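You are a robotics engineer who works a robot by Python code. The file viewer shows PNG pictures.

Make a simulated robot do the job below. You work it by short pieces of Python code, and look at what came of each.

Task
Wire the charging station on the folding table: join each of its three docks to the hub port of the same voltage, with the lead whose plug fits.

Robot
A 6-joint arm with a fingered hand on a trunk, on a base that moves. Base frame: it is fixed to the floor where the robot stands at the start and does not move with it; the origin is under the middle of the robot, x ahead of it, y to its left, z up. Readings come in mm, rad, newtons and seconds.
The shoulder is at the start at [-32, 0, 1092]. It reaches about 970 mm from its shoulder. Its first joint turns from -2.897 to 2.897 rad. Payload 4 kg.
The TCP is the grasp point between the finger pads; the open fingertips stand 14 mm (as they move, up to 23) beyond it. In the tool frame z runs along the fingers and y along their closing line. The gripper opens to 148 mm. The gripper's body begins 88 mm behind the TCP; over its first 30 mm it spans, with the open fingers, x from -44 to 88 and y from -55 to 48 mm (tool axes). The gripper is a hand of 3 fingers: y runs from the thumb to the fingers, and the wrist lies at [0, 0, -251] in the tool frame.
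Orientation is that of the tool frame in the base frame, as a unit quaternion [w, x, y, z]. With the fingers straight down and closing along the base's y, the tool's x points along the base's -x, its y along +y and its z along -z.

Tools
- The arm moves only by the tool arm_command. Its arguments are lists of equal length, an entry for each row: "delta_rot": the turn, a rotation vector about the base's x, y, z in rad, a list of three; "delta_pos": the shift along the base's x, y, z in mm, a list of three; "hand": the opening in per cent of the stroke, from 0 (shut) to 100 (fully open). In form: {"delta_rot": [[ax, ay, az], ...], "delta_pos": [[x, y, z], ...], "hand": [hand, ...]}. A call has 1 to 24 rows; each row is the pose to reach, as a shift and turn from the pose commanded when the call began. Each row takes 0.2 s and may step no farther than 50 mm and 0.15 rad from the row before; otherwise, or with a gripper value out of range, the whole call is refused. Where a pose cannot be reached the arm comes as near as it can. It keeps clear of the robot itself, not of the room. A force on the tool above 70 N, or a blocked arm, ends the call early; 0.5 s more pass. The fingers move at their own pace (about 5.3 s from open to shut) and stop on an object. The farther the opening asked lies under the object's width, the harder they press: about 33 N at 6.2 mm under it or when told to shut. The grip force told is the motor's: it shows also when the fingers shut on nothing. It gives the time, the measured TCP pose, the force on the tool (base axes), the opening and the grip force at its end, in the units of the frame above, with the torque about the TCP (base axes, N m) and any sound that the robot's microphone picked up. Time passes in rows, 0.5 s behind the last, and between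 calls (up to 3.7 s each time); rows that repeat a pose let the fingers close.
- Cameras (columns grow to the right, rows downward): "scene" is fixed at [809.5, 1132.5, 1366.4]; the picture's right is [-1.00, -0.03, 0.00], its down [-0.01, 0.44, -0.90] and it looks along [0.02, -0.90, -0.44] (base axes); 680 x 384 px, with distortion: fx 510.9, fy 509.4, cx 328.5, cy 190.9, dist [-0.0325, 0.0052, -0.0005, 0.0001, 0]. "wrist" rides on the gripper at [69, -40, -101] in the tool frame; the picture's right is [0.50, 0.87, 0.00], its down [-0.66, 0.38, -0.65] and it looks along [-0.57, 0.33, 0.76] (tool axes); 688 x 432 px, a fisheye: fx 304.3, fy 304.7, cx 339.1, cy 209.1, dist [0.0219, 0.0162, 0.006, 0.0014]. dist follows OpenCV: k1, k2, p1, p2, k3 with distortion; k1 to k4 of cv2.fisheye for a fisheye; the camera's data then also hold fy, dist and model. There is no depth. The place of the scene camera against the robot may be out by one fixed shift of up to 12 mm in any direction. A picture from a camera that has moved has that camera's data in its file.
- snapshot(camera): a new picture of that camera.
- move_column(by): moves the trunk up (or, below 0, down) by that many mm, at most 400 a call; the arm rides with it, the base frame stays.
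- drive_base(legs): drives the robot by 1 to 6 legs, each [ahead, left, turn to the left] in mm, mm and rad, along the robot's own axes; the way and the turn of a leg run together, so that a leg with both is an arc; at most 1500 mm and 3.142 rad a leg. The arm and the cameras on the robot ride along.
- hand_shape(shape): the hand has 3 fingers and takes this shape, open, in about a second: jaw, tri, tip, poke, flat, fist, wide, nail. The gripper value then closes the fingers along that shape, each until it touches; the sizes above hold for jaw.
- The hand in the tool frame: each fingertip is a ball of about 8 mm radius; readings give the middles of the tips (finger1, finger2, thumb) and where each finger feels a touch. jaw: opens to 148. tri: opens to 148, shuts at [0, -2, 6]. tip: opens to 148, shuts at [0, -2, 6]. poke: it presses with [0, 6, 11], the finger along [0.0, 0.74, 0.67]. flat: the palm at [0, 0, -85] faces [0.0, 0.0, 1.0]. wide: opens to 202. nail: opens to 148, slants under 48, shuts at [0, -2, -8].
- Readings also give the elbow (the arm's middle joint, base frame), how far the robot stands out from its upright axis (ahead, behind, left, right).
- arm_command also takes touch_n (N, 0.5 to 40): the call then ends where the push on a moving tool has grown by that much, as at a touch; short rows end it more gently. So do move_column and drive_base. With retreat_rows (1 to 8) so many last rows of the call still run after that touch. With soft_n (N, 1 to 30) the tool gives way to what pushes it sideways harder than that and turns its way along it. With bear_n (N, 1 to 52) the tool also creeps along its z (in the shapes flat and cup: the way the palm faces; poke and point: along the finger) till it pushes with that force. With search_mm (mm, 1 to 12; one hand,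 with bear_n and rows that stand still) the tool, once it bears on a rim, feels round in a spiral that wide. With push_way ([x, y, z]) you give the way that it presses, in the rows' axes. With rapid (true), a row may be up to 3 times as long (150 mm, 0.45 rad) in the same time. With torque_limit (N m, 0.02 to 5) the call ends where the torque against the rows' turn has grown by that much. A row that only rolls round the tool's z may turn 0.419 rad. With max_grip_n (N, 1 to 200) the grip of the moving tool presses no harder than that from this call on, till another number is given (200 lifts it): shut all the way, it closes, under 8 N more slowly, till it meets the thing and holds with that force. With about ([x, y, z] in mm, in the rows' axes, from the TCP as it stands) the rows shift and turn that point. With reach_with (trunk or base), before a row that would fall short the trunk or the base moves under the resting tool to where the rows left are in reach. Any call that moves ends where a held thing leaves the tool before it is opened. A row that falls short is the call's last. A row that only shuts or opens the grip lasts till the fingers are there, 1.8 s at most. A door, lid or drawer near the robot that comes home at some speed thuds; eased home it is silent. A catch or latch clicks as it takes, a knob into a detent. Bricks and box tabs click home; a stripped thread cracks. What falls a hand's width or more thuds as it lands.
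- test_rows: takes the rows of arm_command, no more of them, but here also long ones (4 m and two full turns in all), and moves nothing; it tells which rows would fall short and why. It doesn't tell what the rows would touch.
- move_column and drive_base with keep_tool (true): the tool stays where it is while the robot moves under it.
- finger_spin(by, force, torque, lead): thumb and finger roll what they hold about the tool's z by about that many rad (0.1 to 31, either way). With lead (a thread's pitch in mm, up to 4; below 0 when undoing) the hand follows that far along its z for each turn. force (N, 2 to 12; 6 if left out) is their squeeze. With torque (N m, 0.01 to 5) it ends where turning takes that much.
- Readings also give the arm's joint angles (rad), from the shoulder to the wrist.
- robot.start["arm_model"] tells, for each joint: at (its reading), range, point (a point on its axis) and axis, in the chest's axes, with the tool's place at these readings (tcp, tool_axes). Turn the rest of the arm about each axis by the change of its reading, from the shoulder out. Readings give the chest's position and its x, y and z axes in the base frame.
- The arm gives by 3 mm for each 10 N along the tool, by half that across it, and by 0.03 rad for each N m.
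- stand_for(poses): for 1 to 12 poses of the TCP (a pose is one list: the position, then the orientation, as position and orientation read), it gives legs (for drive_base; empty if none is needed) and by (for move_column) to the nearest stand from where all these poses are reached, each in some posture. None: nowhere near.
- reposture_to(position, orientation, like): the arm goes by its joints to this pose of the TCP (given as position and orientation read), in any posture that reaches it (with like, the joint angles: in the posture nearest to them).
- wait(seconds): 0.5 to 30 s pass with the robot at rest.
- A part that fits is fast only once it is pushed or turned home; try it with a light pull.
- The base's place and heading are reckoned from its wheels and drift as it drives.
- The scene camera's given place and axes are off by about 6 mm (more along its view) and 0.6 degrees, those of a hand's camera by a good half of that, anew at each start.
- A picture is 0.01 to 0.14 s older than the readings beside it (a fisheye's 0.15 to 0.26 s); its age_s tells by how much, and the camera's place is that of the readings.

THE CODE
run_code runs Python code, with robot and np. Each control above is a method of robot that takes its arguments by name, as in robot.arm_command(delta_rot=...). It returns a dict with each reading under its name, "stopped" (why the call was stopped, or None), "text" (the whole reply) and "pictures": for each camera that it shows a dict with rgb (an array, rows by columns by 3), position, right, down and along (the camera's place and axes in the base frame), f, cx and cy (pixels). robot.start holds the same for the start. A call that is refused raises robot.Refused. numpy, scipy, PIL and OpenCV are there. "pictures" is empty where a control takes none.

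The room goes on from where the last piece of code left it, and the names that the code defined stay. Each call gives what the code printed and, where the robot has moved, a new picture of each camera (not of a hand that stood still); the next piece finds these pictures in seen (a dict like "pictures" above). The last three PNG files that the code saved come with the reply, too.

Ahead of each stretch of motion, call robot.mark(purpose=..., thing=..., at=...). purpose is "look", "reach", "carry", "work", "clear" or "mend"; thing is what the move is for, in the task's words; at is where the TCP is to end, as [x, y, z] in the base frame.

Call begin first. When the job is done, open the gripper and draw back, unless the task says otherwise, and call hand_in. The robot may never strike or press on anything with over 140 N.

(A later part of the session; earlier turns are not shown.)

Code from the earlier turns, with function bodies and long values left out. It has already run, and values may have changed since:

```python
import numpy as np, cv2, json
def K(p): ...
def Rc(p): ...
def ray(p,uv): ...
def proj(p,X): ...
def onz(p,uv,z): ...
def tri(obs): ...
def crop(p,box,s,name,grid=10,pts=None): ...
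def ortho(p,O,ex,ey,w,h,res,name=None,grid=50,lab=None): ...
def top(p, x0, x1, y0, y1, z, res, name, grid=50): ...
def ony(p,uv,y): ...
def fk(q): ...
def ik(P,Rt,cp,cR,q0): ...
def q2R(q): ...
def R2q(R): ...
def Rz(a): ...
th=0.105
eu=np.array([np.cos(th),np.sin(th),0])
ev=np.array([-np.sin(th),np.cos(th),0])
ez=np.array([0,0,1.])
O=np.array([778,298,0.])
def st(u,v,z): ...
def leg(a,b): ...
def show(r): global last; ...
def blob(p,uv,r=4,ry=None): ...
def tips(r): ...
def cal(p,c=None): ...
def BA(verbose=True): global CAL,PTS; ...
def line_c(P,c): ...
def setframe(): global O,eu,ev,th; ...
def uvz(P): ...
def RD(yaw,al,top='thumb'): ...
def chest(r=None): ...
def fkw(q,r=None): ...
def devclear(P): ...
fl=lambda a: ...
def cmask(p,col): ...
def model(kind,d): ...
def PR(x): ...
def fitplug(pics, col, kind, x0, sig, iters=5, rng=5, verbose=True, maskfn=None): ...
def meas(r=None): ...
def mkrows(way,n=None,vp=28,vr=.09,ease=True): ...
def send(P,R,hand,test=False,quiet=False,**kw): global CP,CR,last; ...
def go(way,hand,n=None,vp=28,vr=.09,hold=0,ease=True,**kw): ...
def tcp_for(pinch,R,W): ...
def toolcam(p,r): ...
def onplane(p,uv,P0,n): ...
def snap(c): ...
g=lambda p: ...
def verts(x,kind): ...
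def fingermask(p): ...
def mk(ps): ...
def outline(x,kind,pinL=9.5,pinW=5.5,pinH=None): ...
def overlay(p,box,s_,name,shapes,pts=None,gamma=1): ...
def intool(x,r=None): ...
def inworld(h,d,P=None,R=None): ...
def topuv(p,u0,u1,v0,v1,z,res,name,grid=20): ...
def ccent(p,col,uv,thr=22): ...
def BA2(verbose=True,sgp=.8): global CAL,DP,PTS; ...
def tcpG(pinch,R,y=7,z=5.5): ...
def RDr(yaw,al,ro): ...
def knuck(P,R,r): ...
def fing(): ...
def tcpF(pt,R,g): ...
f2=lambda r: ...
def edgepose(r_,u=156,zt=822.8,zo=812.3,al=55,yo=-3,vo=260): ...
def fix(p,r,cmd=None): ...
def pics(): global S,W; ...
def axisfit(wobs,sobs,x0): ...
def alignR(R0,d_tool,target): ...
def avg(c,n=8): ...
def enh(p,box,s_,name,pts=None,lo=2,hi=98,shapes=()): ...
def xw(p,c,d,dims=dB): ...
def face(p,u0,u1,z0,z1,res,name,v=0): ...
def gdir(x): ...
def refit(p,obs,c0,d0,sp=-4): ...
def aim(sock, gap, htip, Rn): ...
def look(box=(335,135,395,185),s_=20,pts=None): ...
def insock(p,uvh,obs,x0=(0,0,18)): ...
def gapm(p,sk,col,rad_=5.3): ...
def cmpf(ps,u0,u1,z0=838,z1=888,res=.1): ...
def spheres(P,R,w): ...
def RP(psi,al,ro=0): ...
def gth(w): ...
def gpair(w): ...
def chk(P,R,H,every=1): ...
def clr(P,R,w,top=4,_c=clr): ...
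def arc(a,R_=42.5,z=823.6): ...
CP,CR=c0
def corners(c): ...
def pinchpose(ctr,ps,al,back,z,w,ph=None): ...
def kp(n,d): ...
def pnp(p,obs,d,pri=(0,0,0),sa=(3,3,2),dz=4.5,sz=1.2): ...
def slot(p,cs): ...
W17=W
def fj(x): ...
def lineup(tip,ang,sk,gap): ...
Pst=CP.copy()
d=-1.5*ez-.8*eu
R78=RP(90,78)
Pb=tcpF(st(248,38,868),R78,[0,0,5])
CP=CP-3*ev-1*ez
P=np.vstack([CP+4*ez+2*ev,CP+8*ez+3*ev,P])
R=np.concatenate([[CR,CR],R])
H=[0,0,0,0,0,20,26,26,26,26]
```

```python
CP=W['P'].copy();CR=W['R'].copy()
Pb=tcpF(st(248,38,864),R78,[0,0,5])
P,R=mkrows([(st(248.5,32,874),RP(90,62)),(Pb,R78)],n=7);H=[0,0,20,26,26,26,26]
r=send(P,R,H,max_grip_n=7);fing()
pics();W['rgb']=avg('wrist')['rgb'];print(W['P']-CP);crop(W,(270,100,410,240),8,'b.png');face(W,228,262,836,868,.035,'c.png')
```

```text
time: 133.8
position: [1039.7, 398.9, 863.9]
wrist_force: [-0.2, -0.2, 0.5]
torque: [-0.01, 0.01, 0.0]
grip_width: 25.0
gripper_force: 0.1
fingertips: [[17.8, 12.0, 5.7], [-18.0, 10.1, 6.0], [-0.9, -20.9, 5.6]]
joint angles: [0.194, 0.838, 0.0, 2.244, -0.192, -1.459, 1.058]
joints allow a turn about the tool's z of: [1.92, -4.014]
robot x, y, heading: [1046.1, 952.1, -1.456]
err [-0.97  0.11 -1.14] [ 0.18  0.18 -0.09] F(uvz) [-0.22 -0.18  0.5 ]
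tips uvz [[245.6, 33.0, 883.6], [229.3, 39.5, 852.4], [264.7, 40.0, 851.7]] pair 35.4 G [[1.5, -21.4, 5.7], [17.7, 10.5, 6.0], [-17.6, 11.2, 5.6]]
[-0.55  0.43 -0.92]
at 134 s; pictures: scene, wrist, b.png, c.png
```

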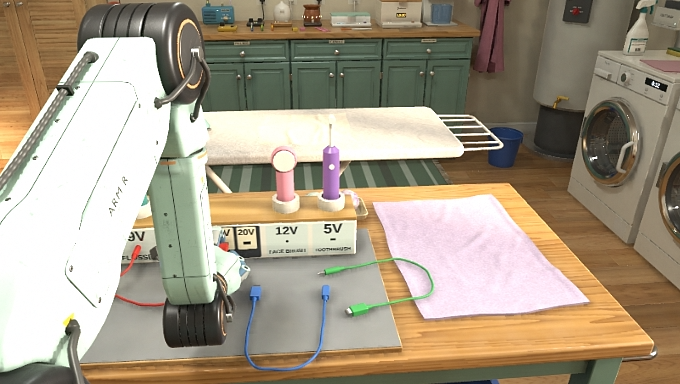

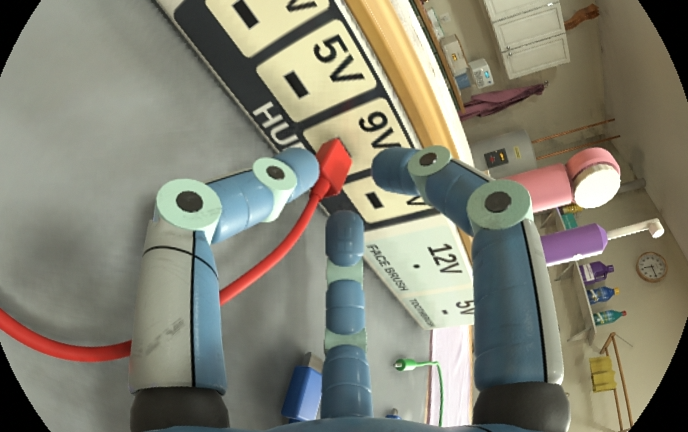

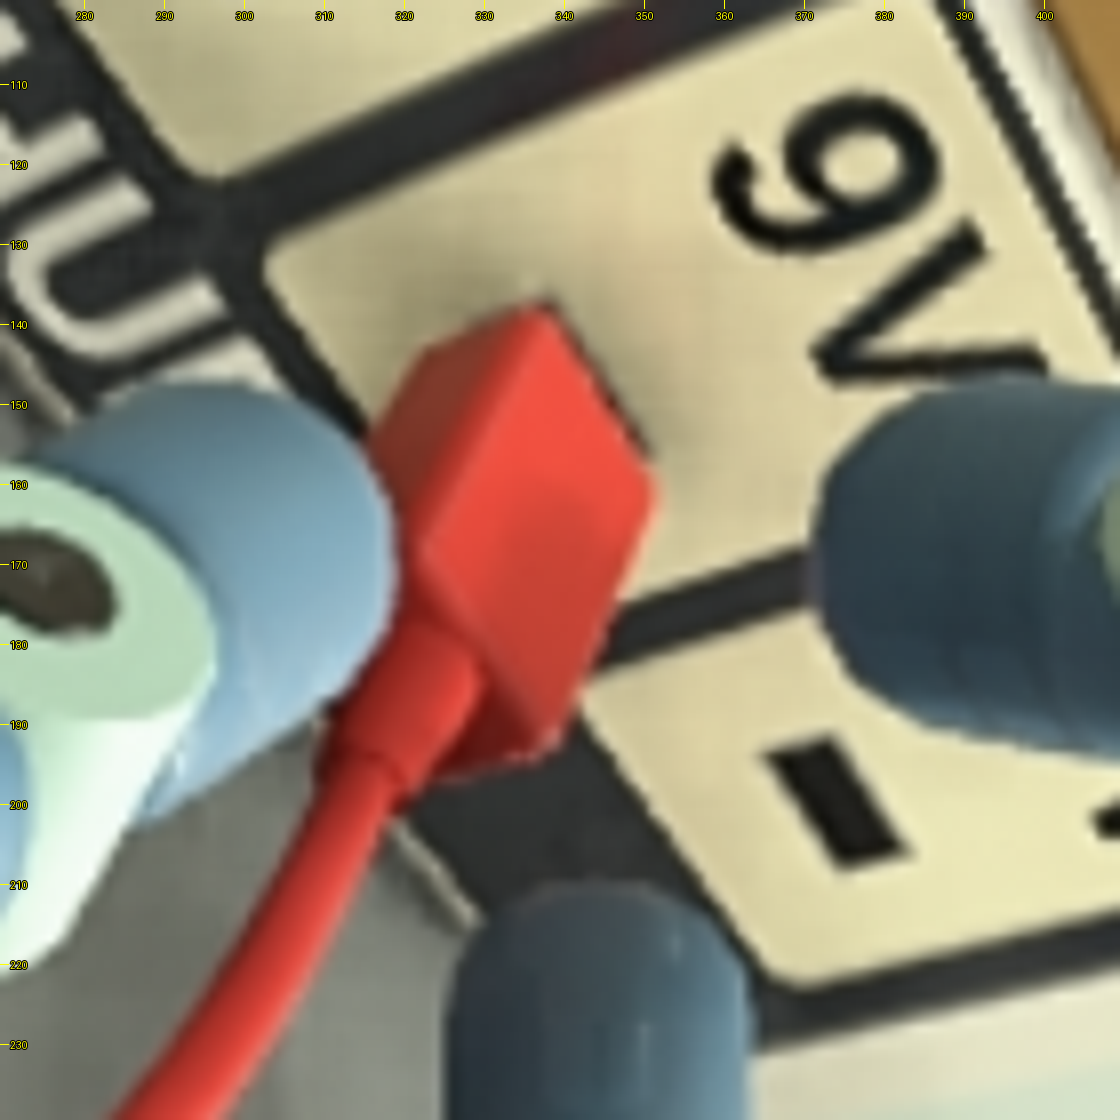

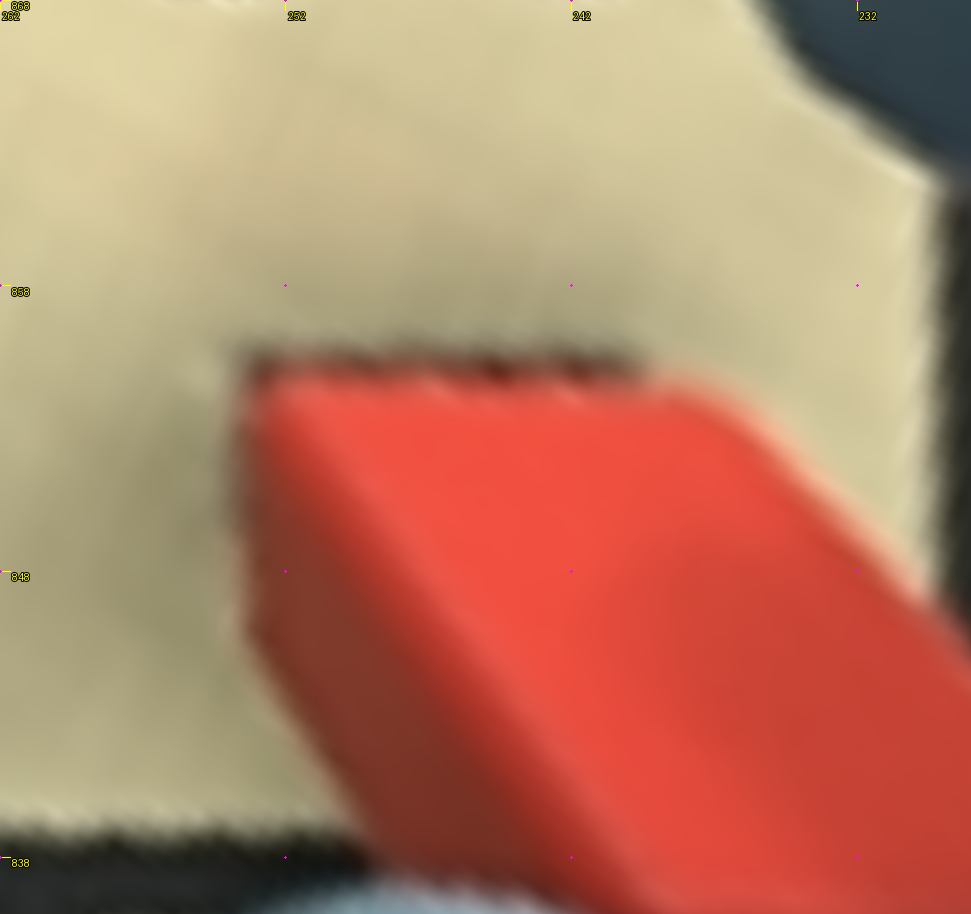

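```python
e=onplane(cal(W),(315,197.5),O+40*ev,ev);print(uvz(e),uvz(onplane(cal(W),(330,180.5),O+30*ev,ev)))
def chuck(u,z,v=37,w=26,al=80):
    R_=RP(90,al);Pg=tcpF(st(u,v,z),R_,[0,0,5])+(CP-W['P'])*.7
    P,R=mkrows([(Pg,R_)],n=3);P=np.vstack([P]+[P[-1:]]*2);R=np.concatenate([R]+[R[-1:]]*2)
    r=send(P,R,[w,w,w-4,0,0],max_grip_n=7);fing();return r
def press(f=15,d=np.zeros(3),n=5):
    P=np.array([CP-2*ev+d*.5,CP-4*ev+d]+[CP-6*ev+d]*n);R=np.array([CR]*len(P));r=send(P,R,0,bear_n=f,push_way=fl(-ev));fing();return r
robot.mark(purpose='reach',thing='red lead USB plug in the hub 9V port',at=fl(st(247,42,853)))
r=chuck(247,min(852.5,uvz(e)[2]+1))
pics();W['rgb']=avg('wrist')['rgb'];print(W['P']-CP);crop(W,(280,100,420,240),8,'b.png')
```

```text
[250.42  40.   850.45] [249.51  30.   855.23]
time: 136.5
position: [1038.9, 398.5, 853.2]
wrist_force: [-1.3, 1.9, 1.6]
mean force: [-0.3, 2.48, 0.99]
torque: [-0.03, -0.03, -0.08]
grip_width: 0.9
gripper_force: 6.6
fingertips: [[6.4, 4.9, 6.2], [-9.5, 4.6, 6.7], [0.0, -8.7, 6.4]]
touch: [[5.7, 3.7, 11.9], [-6.9, 5.6, 14.7], [1.0, -2.8, 5.7]]
joint angles: [0.195, 0.901, 0.0, 2.215, -0.19, -1.529, 1.049]
joints allow a turn about the tool's z of: [1.92, -4.014]
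robot x, y, heading: [1046.1, 952.1, -1.456]
err [-1.28  1.08  0.24] [-0.03  0.26 -0.05] F(uvz) [-1.08  2.04  1.6 ]
tips uvz [[245.2, 35.3, 860.0], [237.4, 37.2, 846.2], [253.7, 37.2, 847.8]] pair 16.3 G [[1.0, -8.0, 6.2], [8.7, 5.9, 6.7], [-7.5, 4.3, 6.4]]
touch [[245.9, 29.9, 857.8], [237.9, 28.9, 847.6], [249.1, 37.3, 851.7]]
[-1.27  1.62 -0.26]
at 137 s; pictures: scene, wrist, b.png
```

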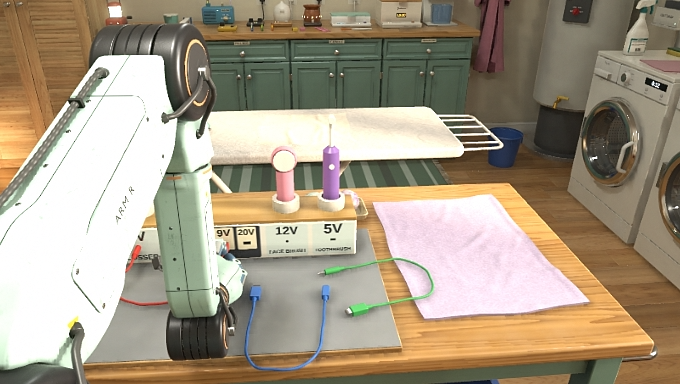

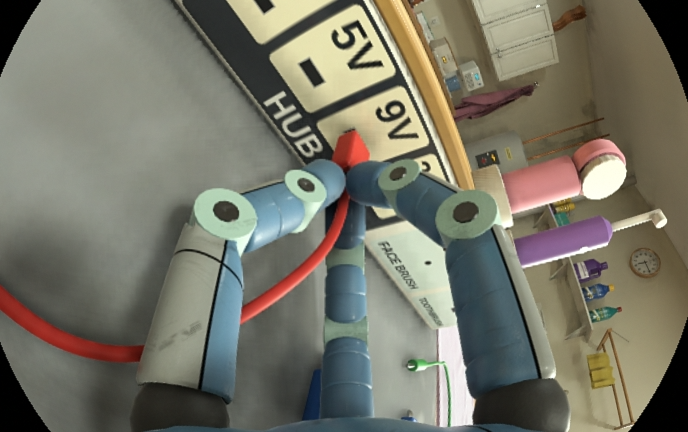

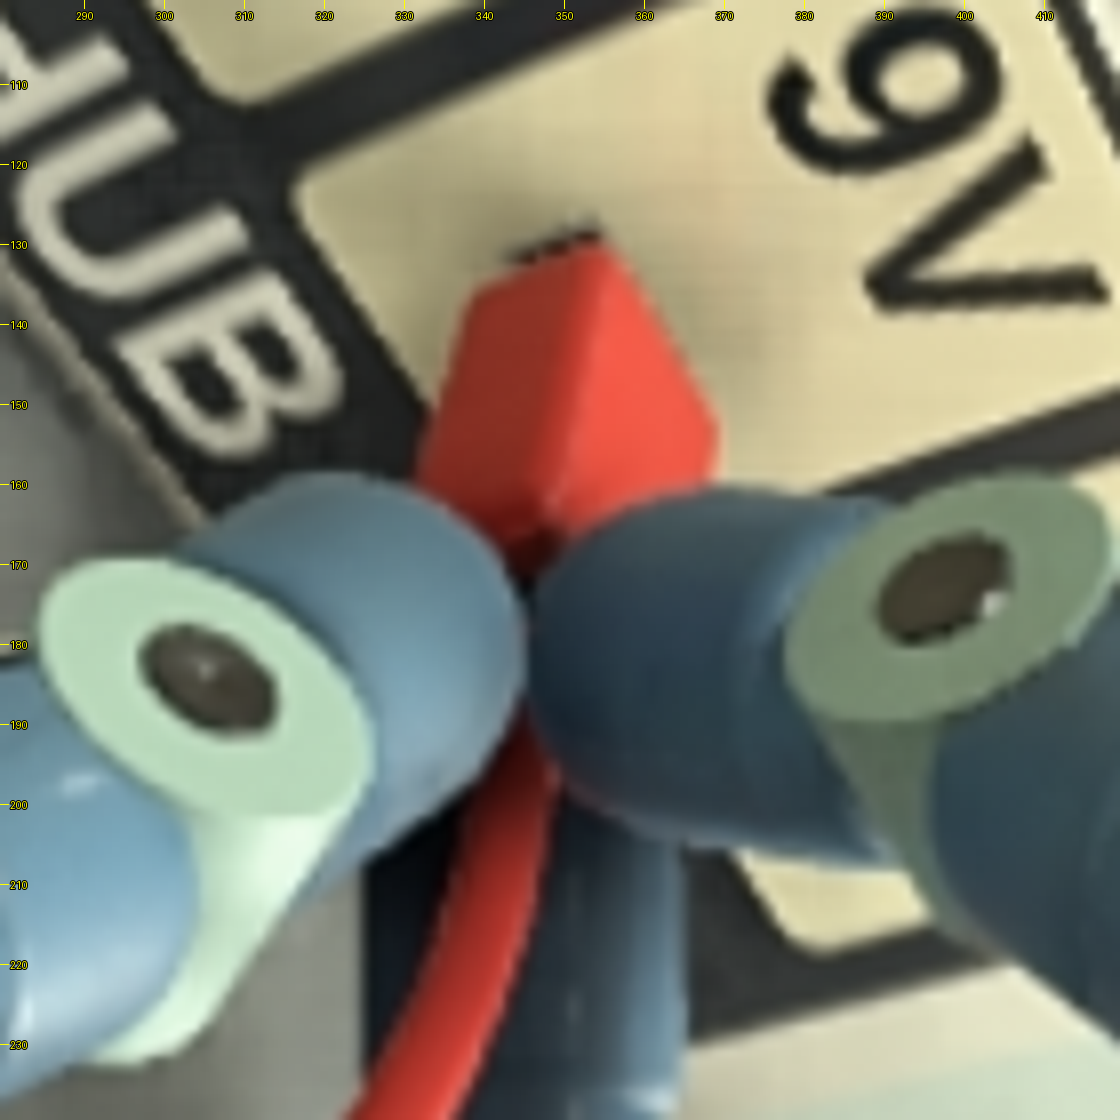

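```python
robot.mark(purpose='work',thing='red lead USB plug into the hub 9V port',at=fl(CP-4*ev))
r=press(15,1.8*eu+1.5*ez)
pics();W['rgb']=avg('wrist')['rgb'];crop(W,(280,100,420,240),8,'b.png');face(W,222,272,830,880,.06,'c.png')
```

```text
time: 138.1
position: [1039.9, 394.1, 855.4]
wrist_force: [-6.5, 14.1, -0.2]
mean force: [-5.57, 12.87, -0.37]
torque: [0.01, 0.01, -0.16]
grip_width: 1.3
gripper_force: 6.9
fingertips: [[6.4, 4.9, 6.2], [-9.5, 4.6, 6.7], [0.0, -8.7, 6.4]]
touch: [[6.0, 2.0, 11.6], [-8.2, 6.0, 15.6], [0.0, -2.9, 5.8]]
joint angles: [0.187, 0.895, 0.0, 2.203, -0.175, -1.506, 1.052]
joints allow a turn about the tool's z of: [1.92, -4.014]
robot x, y, heading: [1046.1, 952.1, -1.456]
heard: snap
err [-2.75  2.44  0.94] [ 0.19  0.15 -0.41] F(uvz) [-4.86 14.75 -0.2 ]
tips uvz [[245.6, 30.8, 862.2], [237.9, 32.8, 848.4], [254.2, 32.7, 850.0]] pair 16.3 G [[1.0, -8.0, 6.2], [8.7, 5.9, 6.7], [-7.5, 4.3, 6.4]]
touch [[247.9, 25.8, 859.4], [237.3, 23.8, 848.6], [249.2, 32.8, 852.9]]
at 138 s; pictures: scene, wrist, b.png, c.png
```

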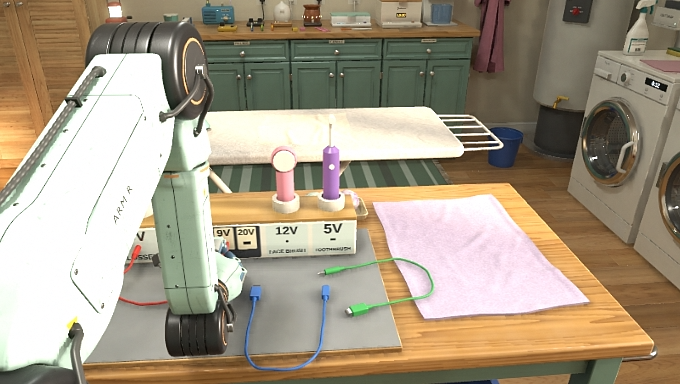

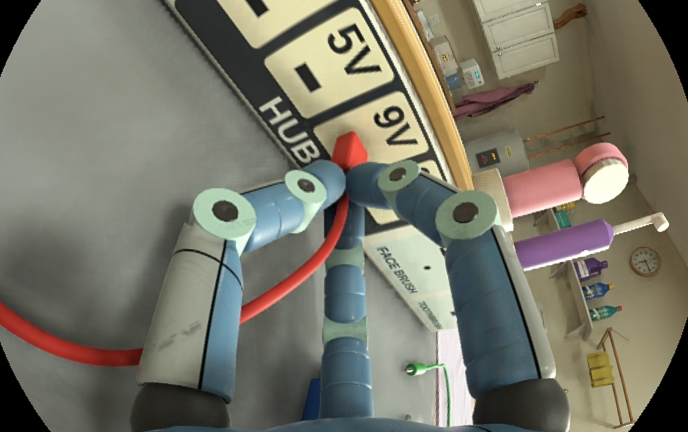

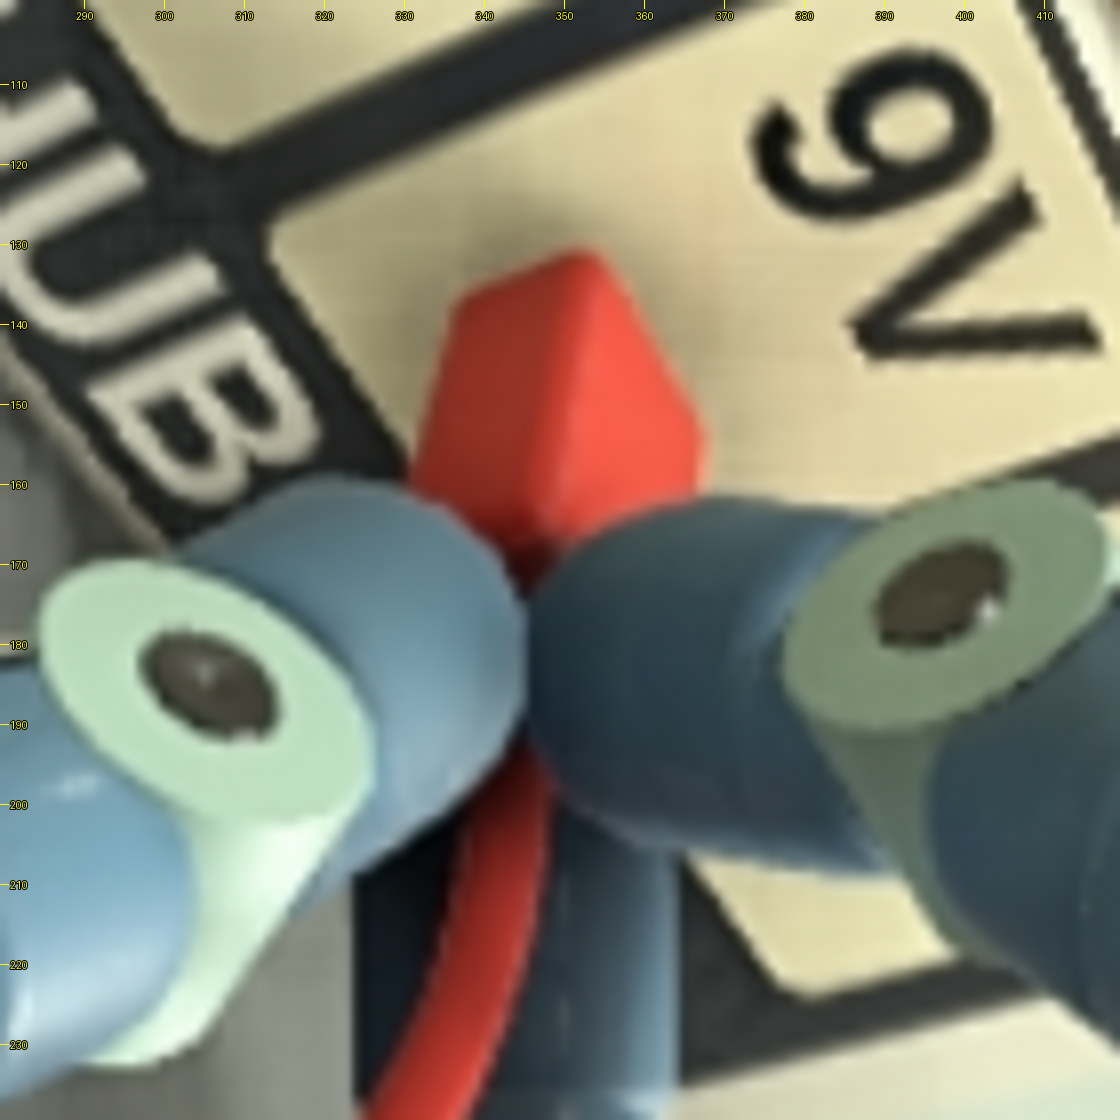

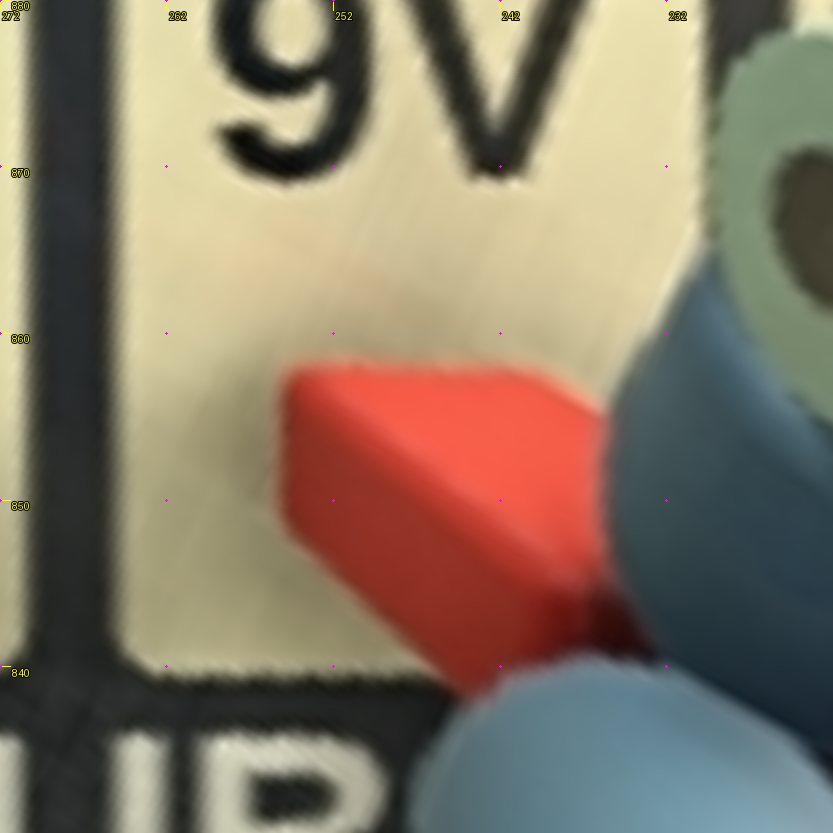

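```python
def pull(thing,extra=np.zeros(3)):
    global CP
    F=np.array([eu,ev,ez])@last['wrist_force'];P0=meas()[0]
    robot.mark(purpose='work',thing='light pull on the '+thing,at=fl(P0+2*ev))
    CP=P0-.53*F[1]*ev-.45*F[0]*eu-.3*F[2]*ez
    r=go([(P0+2.6*ev+extra,CR)],0,n=4,hold=2);fing();return r
W18=W;r=pull('red USB plug in the hub 9V port')
pics();W['rgb']=avg('wrist')['rgb'];cmpf((W18,W),222,272,830,880)
S['rgb']=avg('scene')['rgb'];topuv(S,-120,260,0,290,820,.35,'b.png')
xb=fitplug([S,W17],'b','box',[*st(185,108,818.3),th+1.5*np.pi,0,0,26,15.4,10],[5,5,.7,.3,.02,.02,.5,.4,.4],rng=5);print(uvz(xb[:3]),np.degrees(xb[3]-th-np.pi))
```

```text
time: 139.4
position: [1039.5, 393.4, 854.8]
wrist_force: [-1.1, -4.8, -1.6]
mean force: [-0.43, -5.44, -0.64]
torque: [-0.02, 0.0, -0.04]
grip_width: 1.0
gripper_force: 6.7
fingertips: [[6.4, 4.9, 6.2], [-9.5, 4.6, 6.7], [0.0, -8.7, 6.4]]
touch: [[3.3, 2.0, 6.3], [-7.6, 5.4, 14.9], [0.0, -3.4, 5.8]]
joint angles: [0.194, 0.895, 0.0, 2.208, -0.188, -1.518, 1.051]
joints allow a turn about the tool's z of: [1.92, -4.014]
robot x, y, heading: [1046.1, 952.0, -1.456]
err [-0.11 -3.28 -0.6 ] [-0.24  0.01  0.24] F(uvz) [-1.64 -4.64 -1.6 ]
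tips uvz [[245.2, 30.2, 861.6], [237.5, 32.1, 847.8], [253.7, 32.1, 849.4]] pair 16.3 G [[1.0, -8.0, 6.2], [8.7, 5.9, 6.7], [-7.5, 4.3, 6.4]]
touch [[246.1, 30.8, 857.5], [237.7, 23.7, 848.4], [249.1, 32.2, 852.1]]
b box [971.92 456.54 818.03] ypr [272.27   0.07  -0.2 ] dims [27.3  15.49  9.35] n [11, 59] rms 0.40 sd [0.31 0.09 0.34] [0.83 0.87 1.16]
[186.23 108.06 818.03] 85.76079294836093
at 139 s; pictures: scene, wrist, a.png, b.png
```

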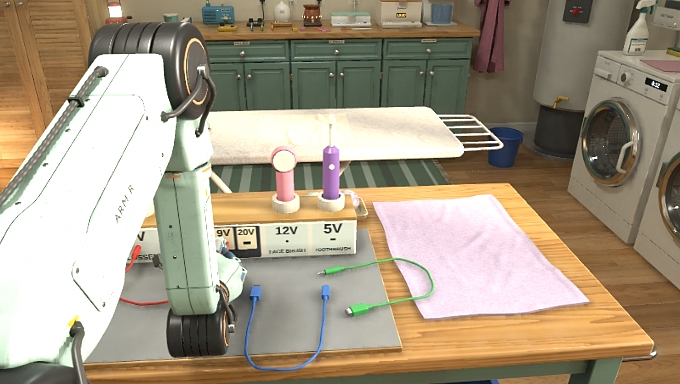

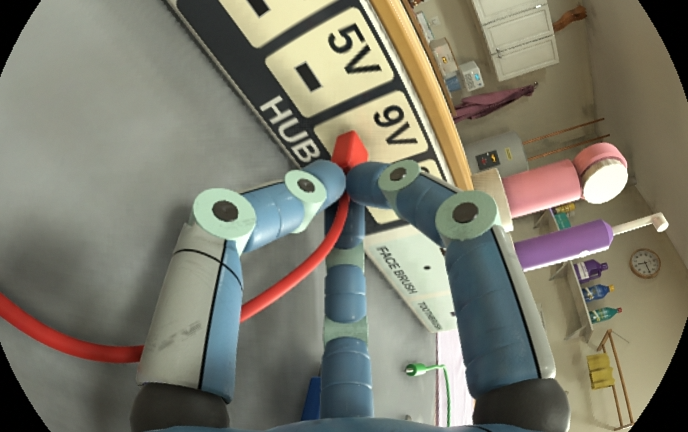

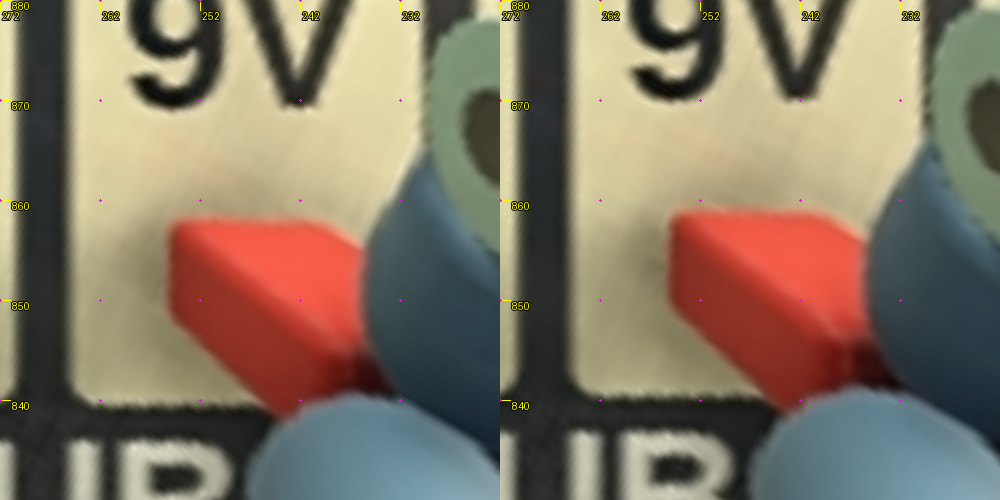

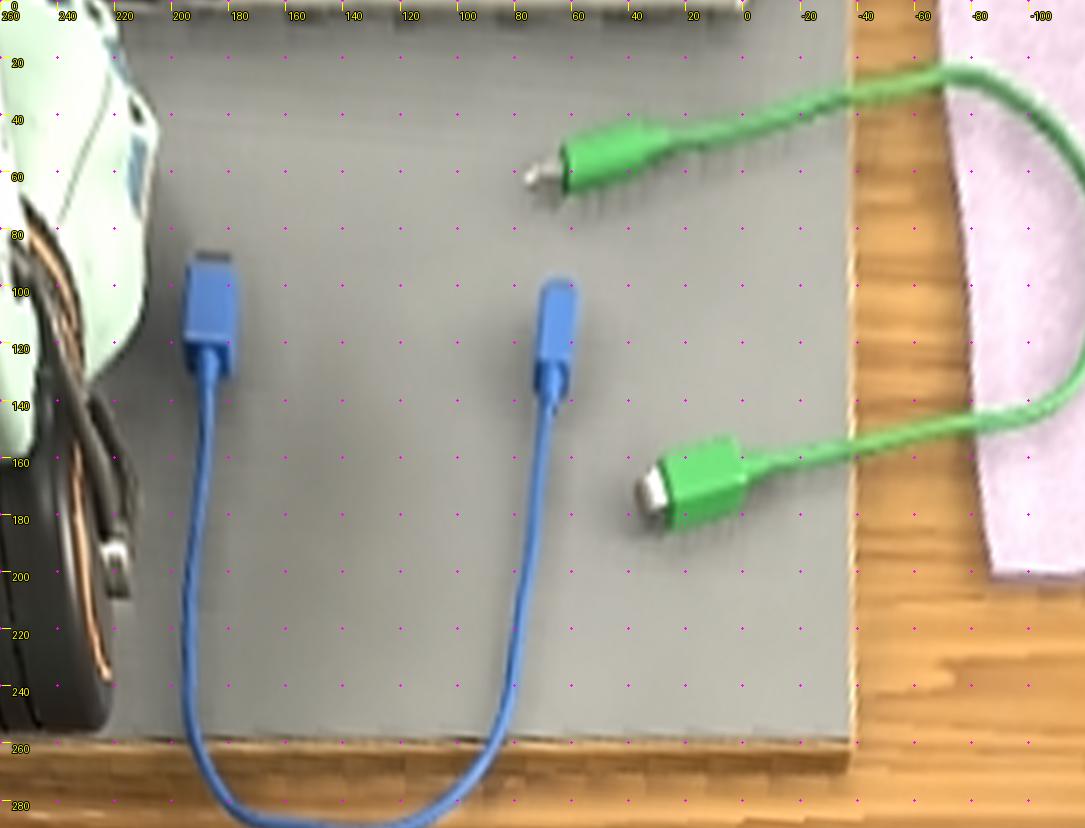

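```python
PLUGGED=[407.5,247.5]
ctr=uvz(xb[:3])[:2];ps=85.8
Pp,Rp=pinchpose(ctr,ps,46,8.5,833,24)
robot.mark(purpose='clear',thing='red lead USB plug in the hub 9V port',at=fl(st(246,48,880)))
Pc=CP.copy();Rc0=CR.copy()
P,R=mkrows([(st(246,46,874),RP(90,77)),(st(236,68,890),RP(89,66)),(st(195,108,868),RP(87,50)),(Pp,Rp)],n=12)
P=np.vstack([Pc,Pc+ev+ez,P]);R=np.concatenate([[Rc0,Rc0],R]);chk(P,R,24,2)
r=send(P[:4],R[:4],24)
robot.mark(purpose='reach',thing='blue lead USB plug',at=fl(Pp))
r=send(P[4:],R[4:],24);fing()
pics();W['rgb']=avg('wrist')['rgb'];print(W['P']-CP);topuv(W,150,230,70,150,823.3,.09,'a.png',10)
```

```text
0 [247.  41. 855.] [ 0.19  0.89 -0.    2.21 -0.18 -1.51  1.05] 0.0 [(2.8, 'th_0', 'plug247'), (4.2, 'f2_0', 'plug247')]
2 [246.  44. 865.] [ 0.19  0.84  0.    2.24 -0.19 -1.47  1.06] 0.0 [(0.3, 'th_0', 'plug247'), (2.9, 'f2_0', 'plug247')]
4 [243.  53. 879.] [ 0.21  0.74  0.    2.3  -0.2  -1.34  1.07] 0.0 [(9.4, 'th_0', 'plug247'), (15.0, 'f2_0', 'plug247')]
6 [235.  67. 887.] [ 0.23  0.63  0.    2.35 -0.22 -1.16  1.09] 0.0 [(23.7, 'th_0', 'plug247'), (32.6, 'f2_0', 'plug247')]
8 [219.  85. 881.] [ 0.27  0.56 -0.    2.36 -0.27 -0.98  1.12] 0.0 [(38.1, 'th_0', 'plug247'), (46.1, 'f1_0', 'plug247')]
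10 [202. 101. 871.] [ 0.31  0.52 -0.    2.36 -0.32 -0.82  1.15] 0.0 [(45.1, 'f2_1', 'mat'), (45.2, 'th_1', 'mat')]
12 [190. 112. 854.] [ 0.33  0.52 -0.    2.34 -0.34 -0.72  1.17] 0.0 [(30.2, 'f2_1', 'mat'), (30.2, 'th_1', 'mat')]
13 [187. 114. 845.] [ 0.34  0.54 -0.    2.33 -0.34 -0.7   1.17] 0.0 [(20.9, 'f2_1', 'mat'), (20.9, 'th_1', 'mat')]
time: 141.7
position: [1038.5, 405.0, 871.6]
wrist_force: [0.2, -0.2, 0.3]
torque: [-0.03, 0.0, 0.04]
grip_width: 24.2
gripper_force: 0.1
fingertips: [[17.4, 10.5, 6.5], [-18.2, 9.9, 6.7], [0.6, -19.6, 6.7]]
joint angles: [0.211, 0.798, 0.0, 2.274, -0.218, -1.428, 1.063]
joints allow a turn about the tool's z of: [1.92, -4.014]
robot x, y, heading: [1046.1, 952.1, -1.456]
err [ 1.44  1.57 -1.97] [-0.27  0.    0.41] F(uvz) [ 0.18 -0.22  0.3 ]
time: 144.0
position: [971.0, 463.3, 843.8]
wrist_force: [-0.5, 0.3, 0.0]
torque: [0.0, -0.01, -0.01]
grip_width: 24.2
gripper_force: 0.0
fingertips: [[17.4, 10.5, 6.5], [-18.2, 9.9, 6.7], [0.6, -19.6, 6.7]]
joint angles: [0.349, 0.546, 0.0, 2.335, -0.367, -0.723, 1.183]
joints allow a turn about the tool's z of: [1.745, -4.189]
robot x, y, heading: [1046.1, 952.1, -1.456]
err [-0.68  0.68 -0.77] [-0.49 -0.42  0.04] F(uvz) [-0.46  0.35  0.  ]
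tips uvz [[184.3, 96.3, 854.1], [168.7, 118.7, 831.2], [203.5, 115.1, 832.6]] pair 35.0 G [[0.4, -20.3, 6.5], [17.7, 10.8, 6.7], [-17.3, 9.3, 6.7]]
[-0.57  1.17 -1.11]
at 144 s; pictures: scene, wrist, a.png
```

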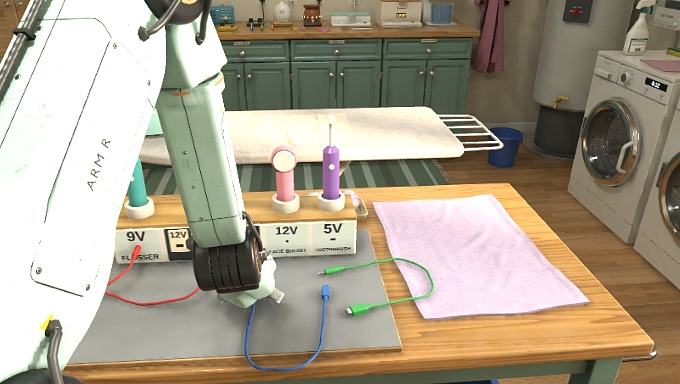

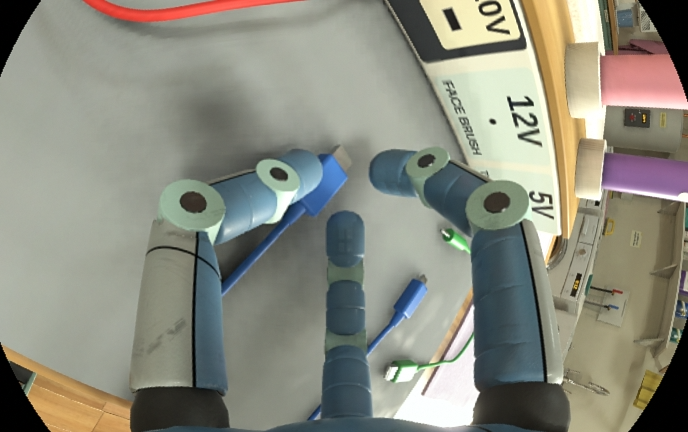

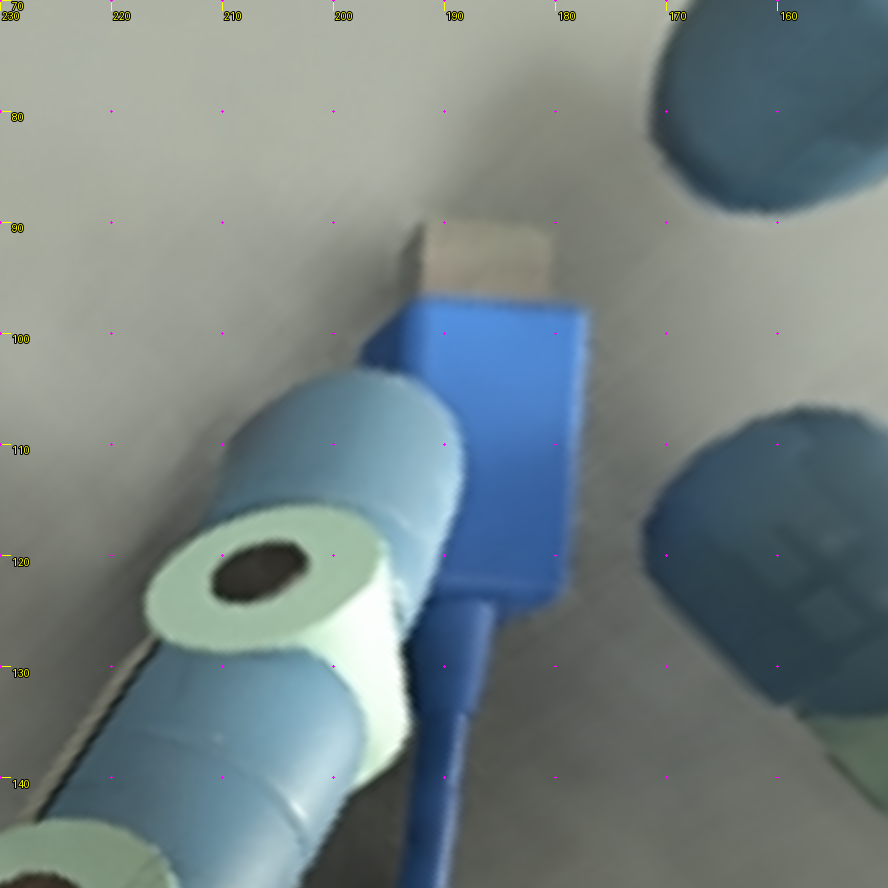

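```python
def sync(k=.7):
    global CP
    CP=CP+k*(W['P']-CP)
def pinch(ctr,ps,w,back=8.5,z=821.,al=46,g=7,dz=1.6,ph=None):
    Pp,Rp=pinchpose(ctr,ps,al,back,z,w,ph)
    P,R=mkrows([(Pp,Rp)],n=4)
    P=np.vstack([P,Pp-.7*dz*ez]+[Pp-dz*ez]*2);R=np.concatenate([R,[Rp]*3])
    r=send(P,R,[w]*4+[0]*3,max_grip_n=g);fing();return r
sync();r=pinch((185.7,110),85.5,24)
pics();W['rgb']=avg('wrist')['rgb'];print(W['P']-CP);crop(W,(270,110,410,250),8,'a.png')
```

```text
time: 145.9
position: [972.7, 464.8, 830.8]
wrist_force: [1.0, 0.8, 3.3]
torque: [-0.04, 0.0, 0.0]
grip_width: 14.2
gripper_force: 5.0
fingertips: [[5.9, 3.6, 6.4], [-16.5, 9.7, 6.2], [-0.3, -15.8, 6.1]]
touch: [-, [-15.4, 4.0, 8.0], [-4.4, -16.0, 11.5]]
joint angles: [0.346, 0.585, 0.0, 2.33, -0.349, -0.754, 1.166]
joints allow a turn about the tool's z of: [1.745, -4.189]
robot x, y, heading: [1046.1, 952.1, -1.456]
err [ 1.74  0.31 -0.17] [-0.63 -0.46  0.36] F(uvz) [1.08 0.68 3.3 ]
tips uvz [[187.1, 106.8, 831.4], [171.6, 119.3, 819.6], [201.6, 116.4, 820.8]] pair 30.2 G [[0.2, -6.9, 6.4], [16.7, 9.4, 6.2], [-13.5, 8.2, 6.1]]
touch [None, [177.1, 118.9, 817.0], [199.7, 115.1, 814.4]]
[ 1.13  0.1  -0.01]
at 146 s; pictures: scene, wrist, a.png
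```

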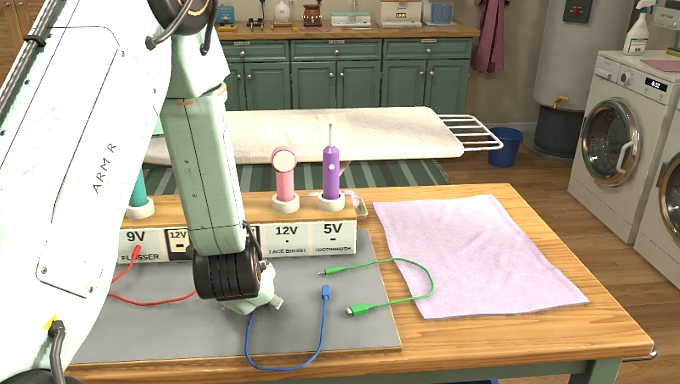

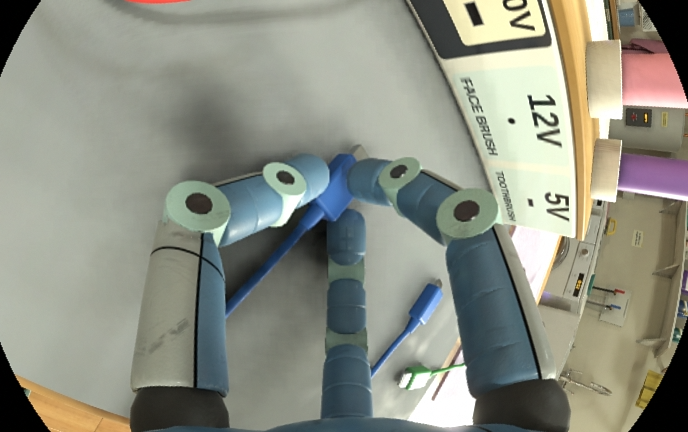

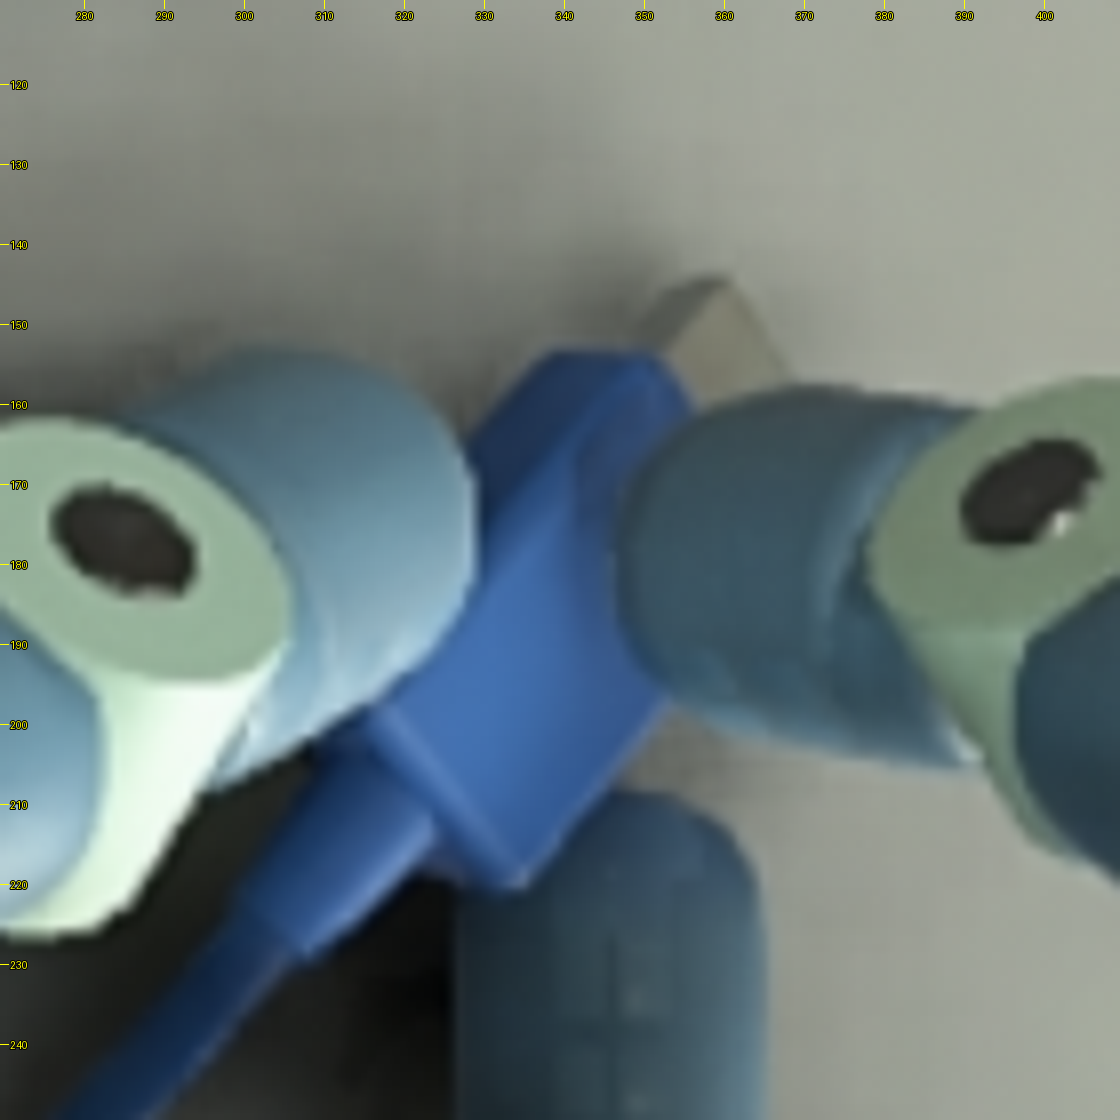

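```python
Rn=RP(90,47);Pn=tcpF(st(289,44,856),Rn,[1,7,6])
robot.mark(purpose='carry',thing='blue lead USB plug to the hub 5V port',at=fl(Pn))
way=[(CP+22*ez,CR),(tcpF(st(222,100,868),RP(87,46),[1,7,6]),RP(87,46)),(tcpF(st(280,78,868),Rn,[1,7,6]),Rn),(Pn,Rn)]
P,R=mkrows(way,n=15);P=np.vstack([CP+1.5*ez,P]);R=np.concatenate([[CR],R]);chk(P,R,13,3)
r=send(P,R,0);fing()
pics();W['rgb']=avg('wrist')['rgb'];print(W['P']-CP);crop(W,(285,105,405,240),9,'a.png')
```

```text
0 [186. 116. 832.] [ 0.34  0.58 -0.    2.33 -0.33 -0.74  1.15] 0.0 [(10.8, 'f2_1', 'mat'), (10.8, 'th_1', 'mat')]
3 [191. 114. 854.] [ 0.33  0.51  0.    2.34 -0.34 -0.69  1.18] 0.0 [(32.5, 'f2_1', 'mat'), (32.5, 'th_1', 'mat')]
6 [219. 101. 873.] [ 0.25  0.45  0.    2.34 -0.29 -0.62  1.18] 0.0 [(49.9, 'f1_0', 'plug247'), (51.5, 'f2_1', 'mat')]
9 [256.  87. 877.] [ 0.16  0.45  0.    2.32 -0.2  -0.6   1.14] 0.0 [(34.5, 'f1_0', 'plug247'), (40.4, 'f2_0', 'plug247')]
12 [284.  67. 874.] [ 0.09  0.48 -0.    2.27 -0.13 -0.59  1.11] 0.0 [(26.2, 'f2_0', 'plug247'), (32.7, 'f1_0', 'plug247')]
15 [290.  44. 865.] [ 0.07  0.52 -0.    2.19 -0.1  -0.55  1.1 ] 0.0 [(15.0, 'f2_0', 'plug247'), (19.7, 'f2_1', 'plug247')]
time: 149.5
position: [1082.5, 403.5, 863.6]
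wrist_force: [0.4, 0.7, 0.5]
torque: [0.03, 0.06, 0.03]
grip_width: 14.2
gripper_force: 3.2
fingertips: [[3.2, 1.1, 3.8], [-14.7, 9.6, 6.6], [0.3, -16.0, 4.2]]
touch: [[-1.6, -0.2, 9.6], [-12.0, 4.3, 5.2], [-3.0, -10.5, 5.1]]
joint angles: [0.073, 0.529, 0.0, 2.19, -0.12, -0.562, 1.11]
joints allow a turn about the tool's z of: [1.92, -4.014]
robot x, y, heading: [1046.1, 952.1, -1.456]
err [ 0.18 -0.77 -1.61] [-0.26 -0.28  0.14] F(uvz) [0.48 0.65 0.5 ]
tips uvz [[290.7, 37.8, 863.5], [274.5, 43.3, 853.2], [304.1, 45.0, 855.1]] pair 29.8 G [[-0.6, -3.3, 3.8], [15.7, 7.9, 6.6], [-14.0, 7.7, 4.2]]
touch [[289.5, 36.8, 856.0], [280.4, 44.6, 854.0], [297.7, 44.4, 854.4]]
[-0.15  0.17 -1.52]
at 150 s; pictures: scene, wrist, a.png
```

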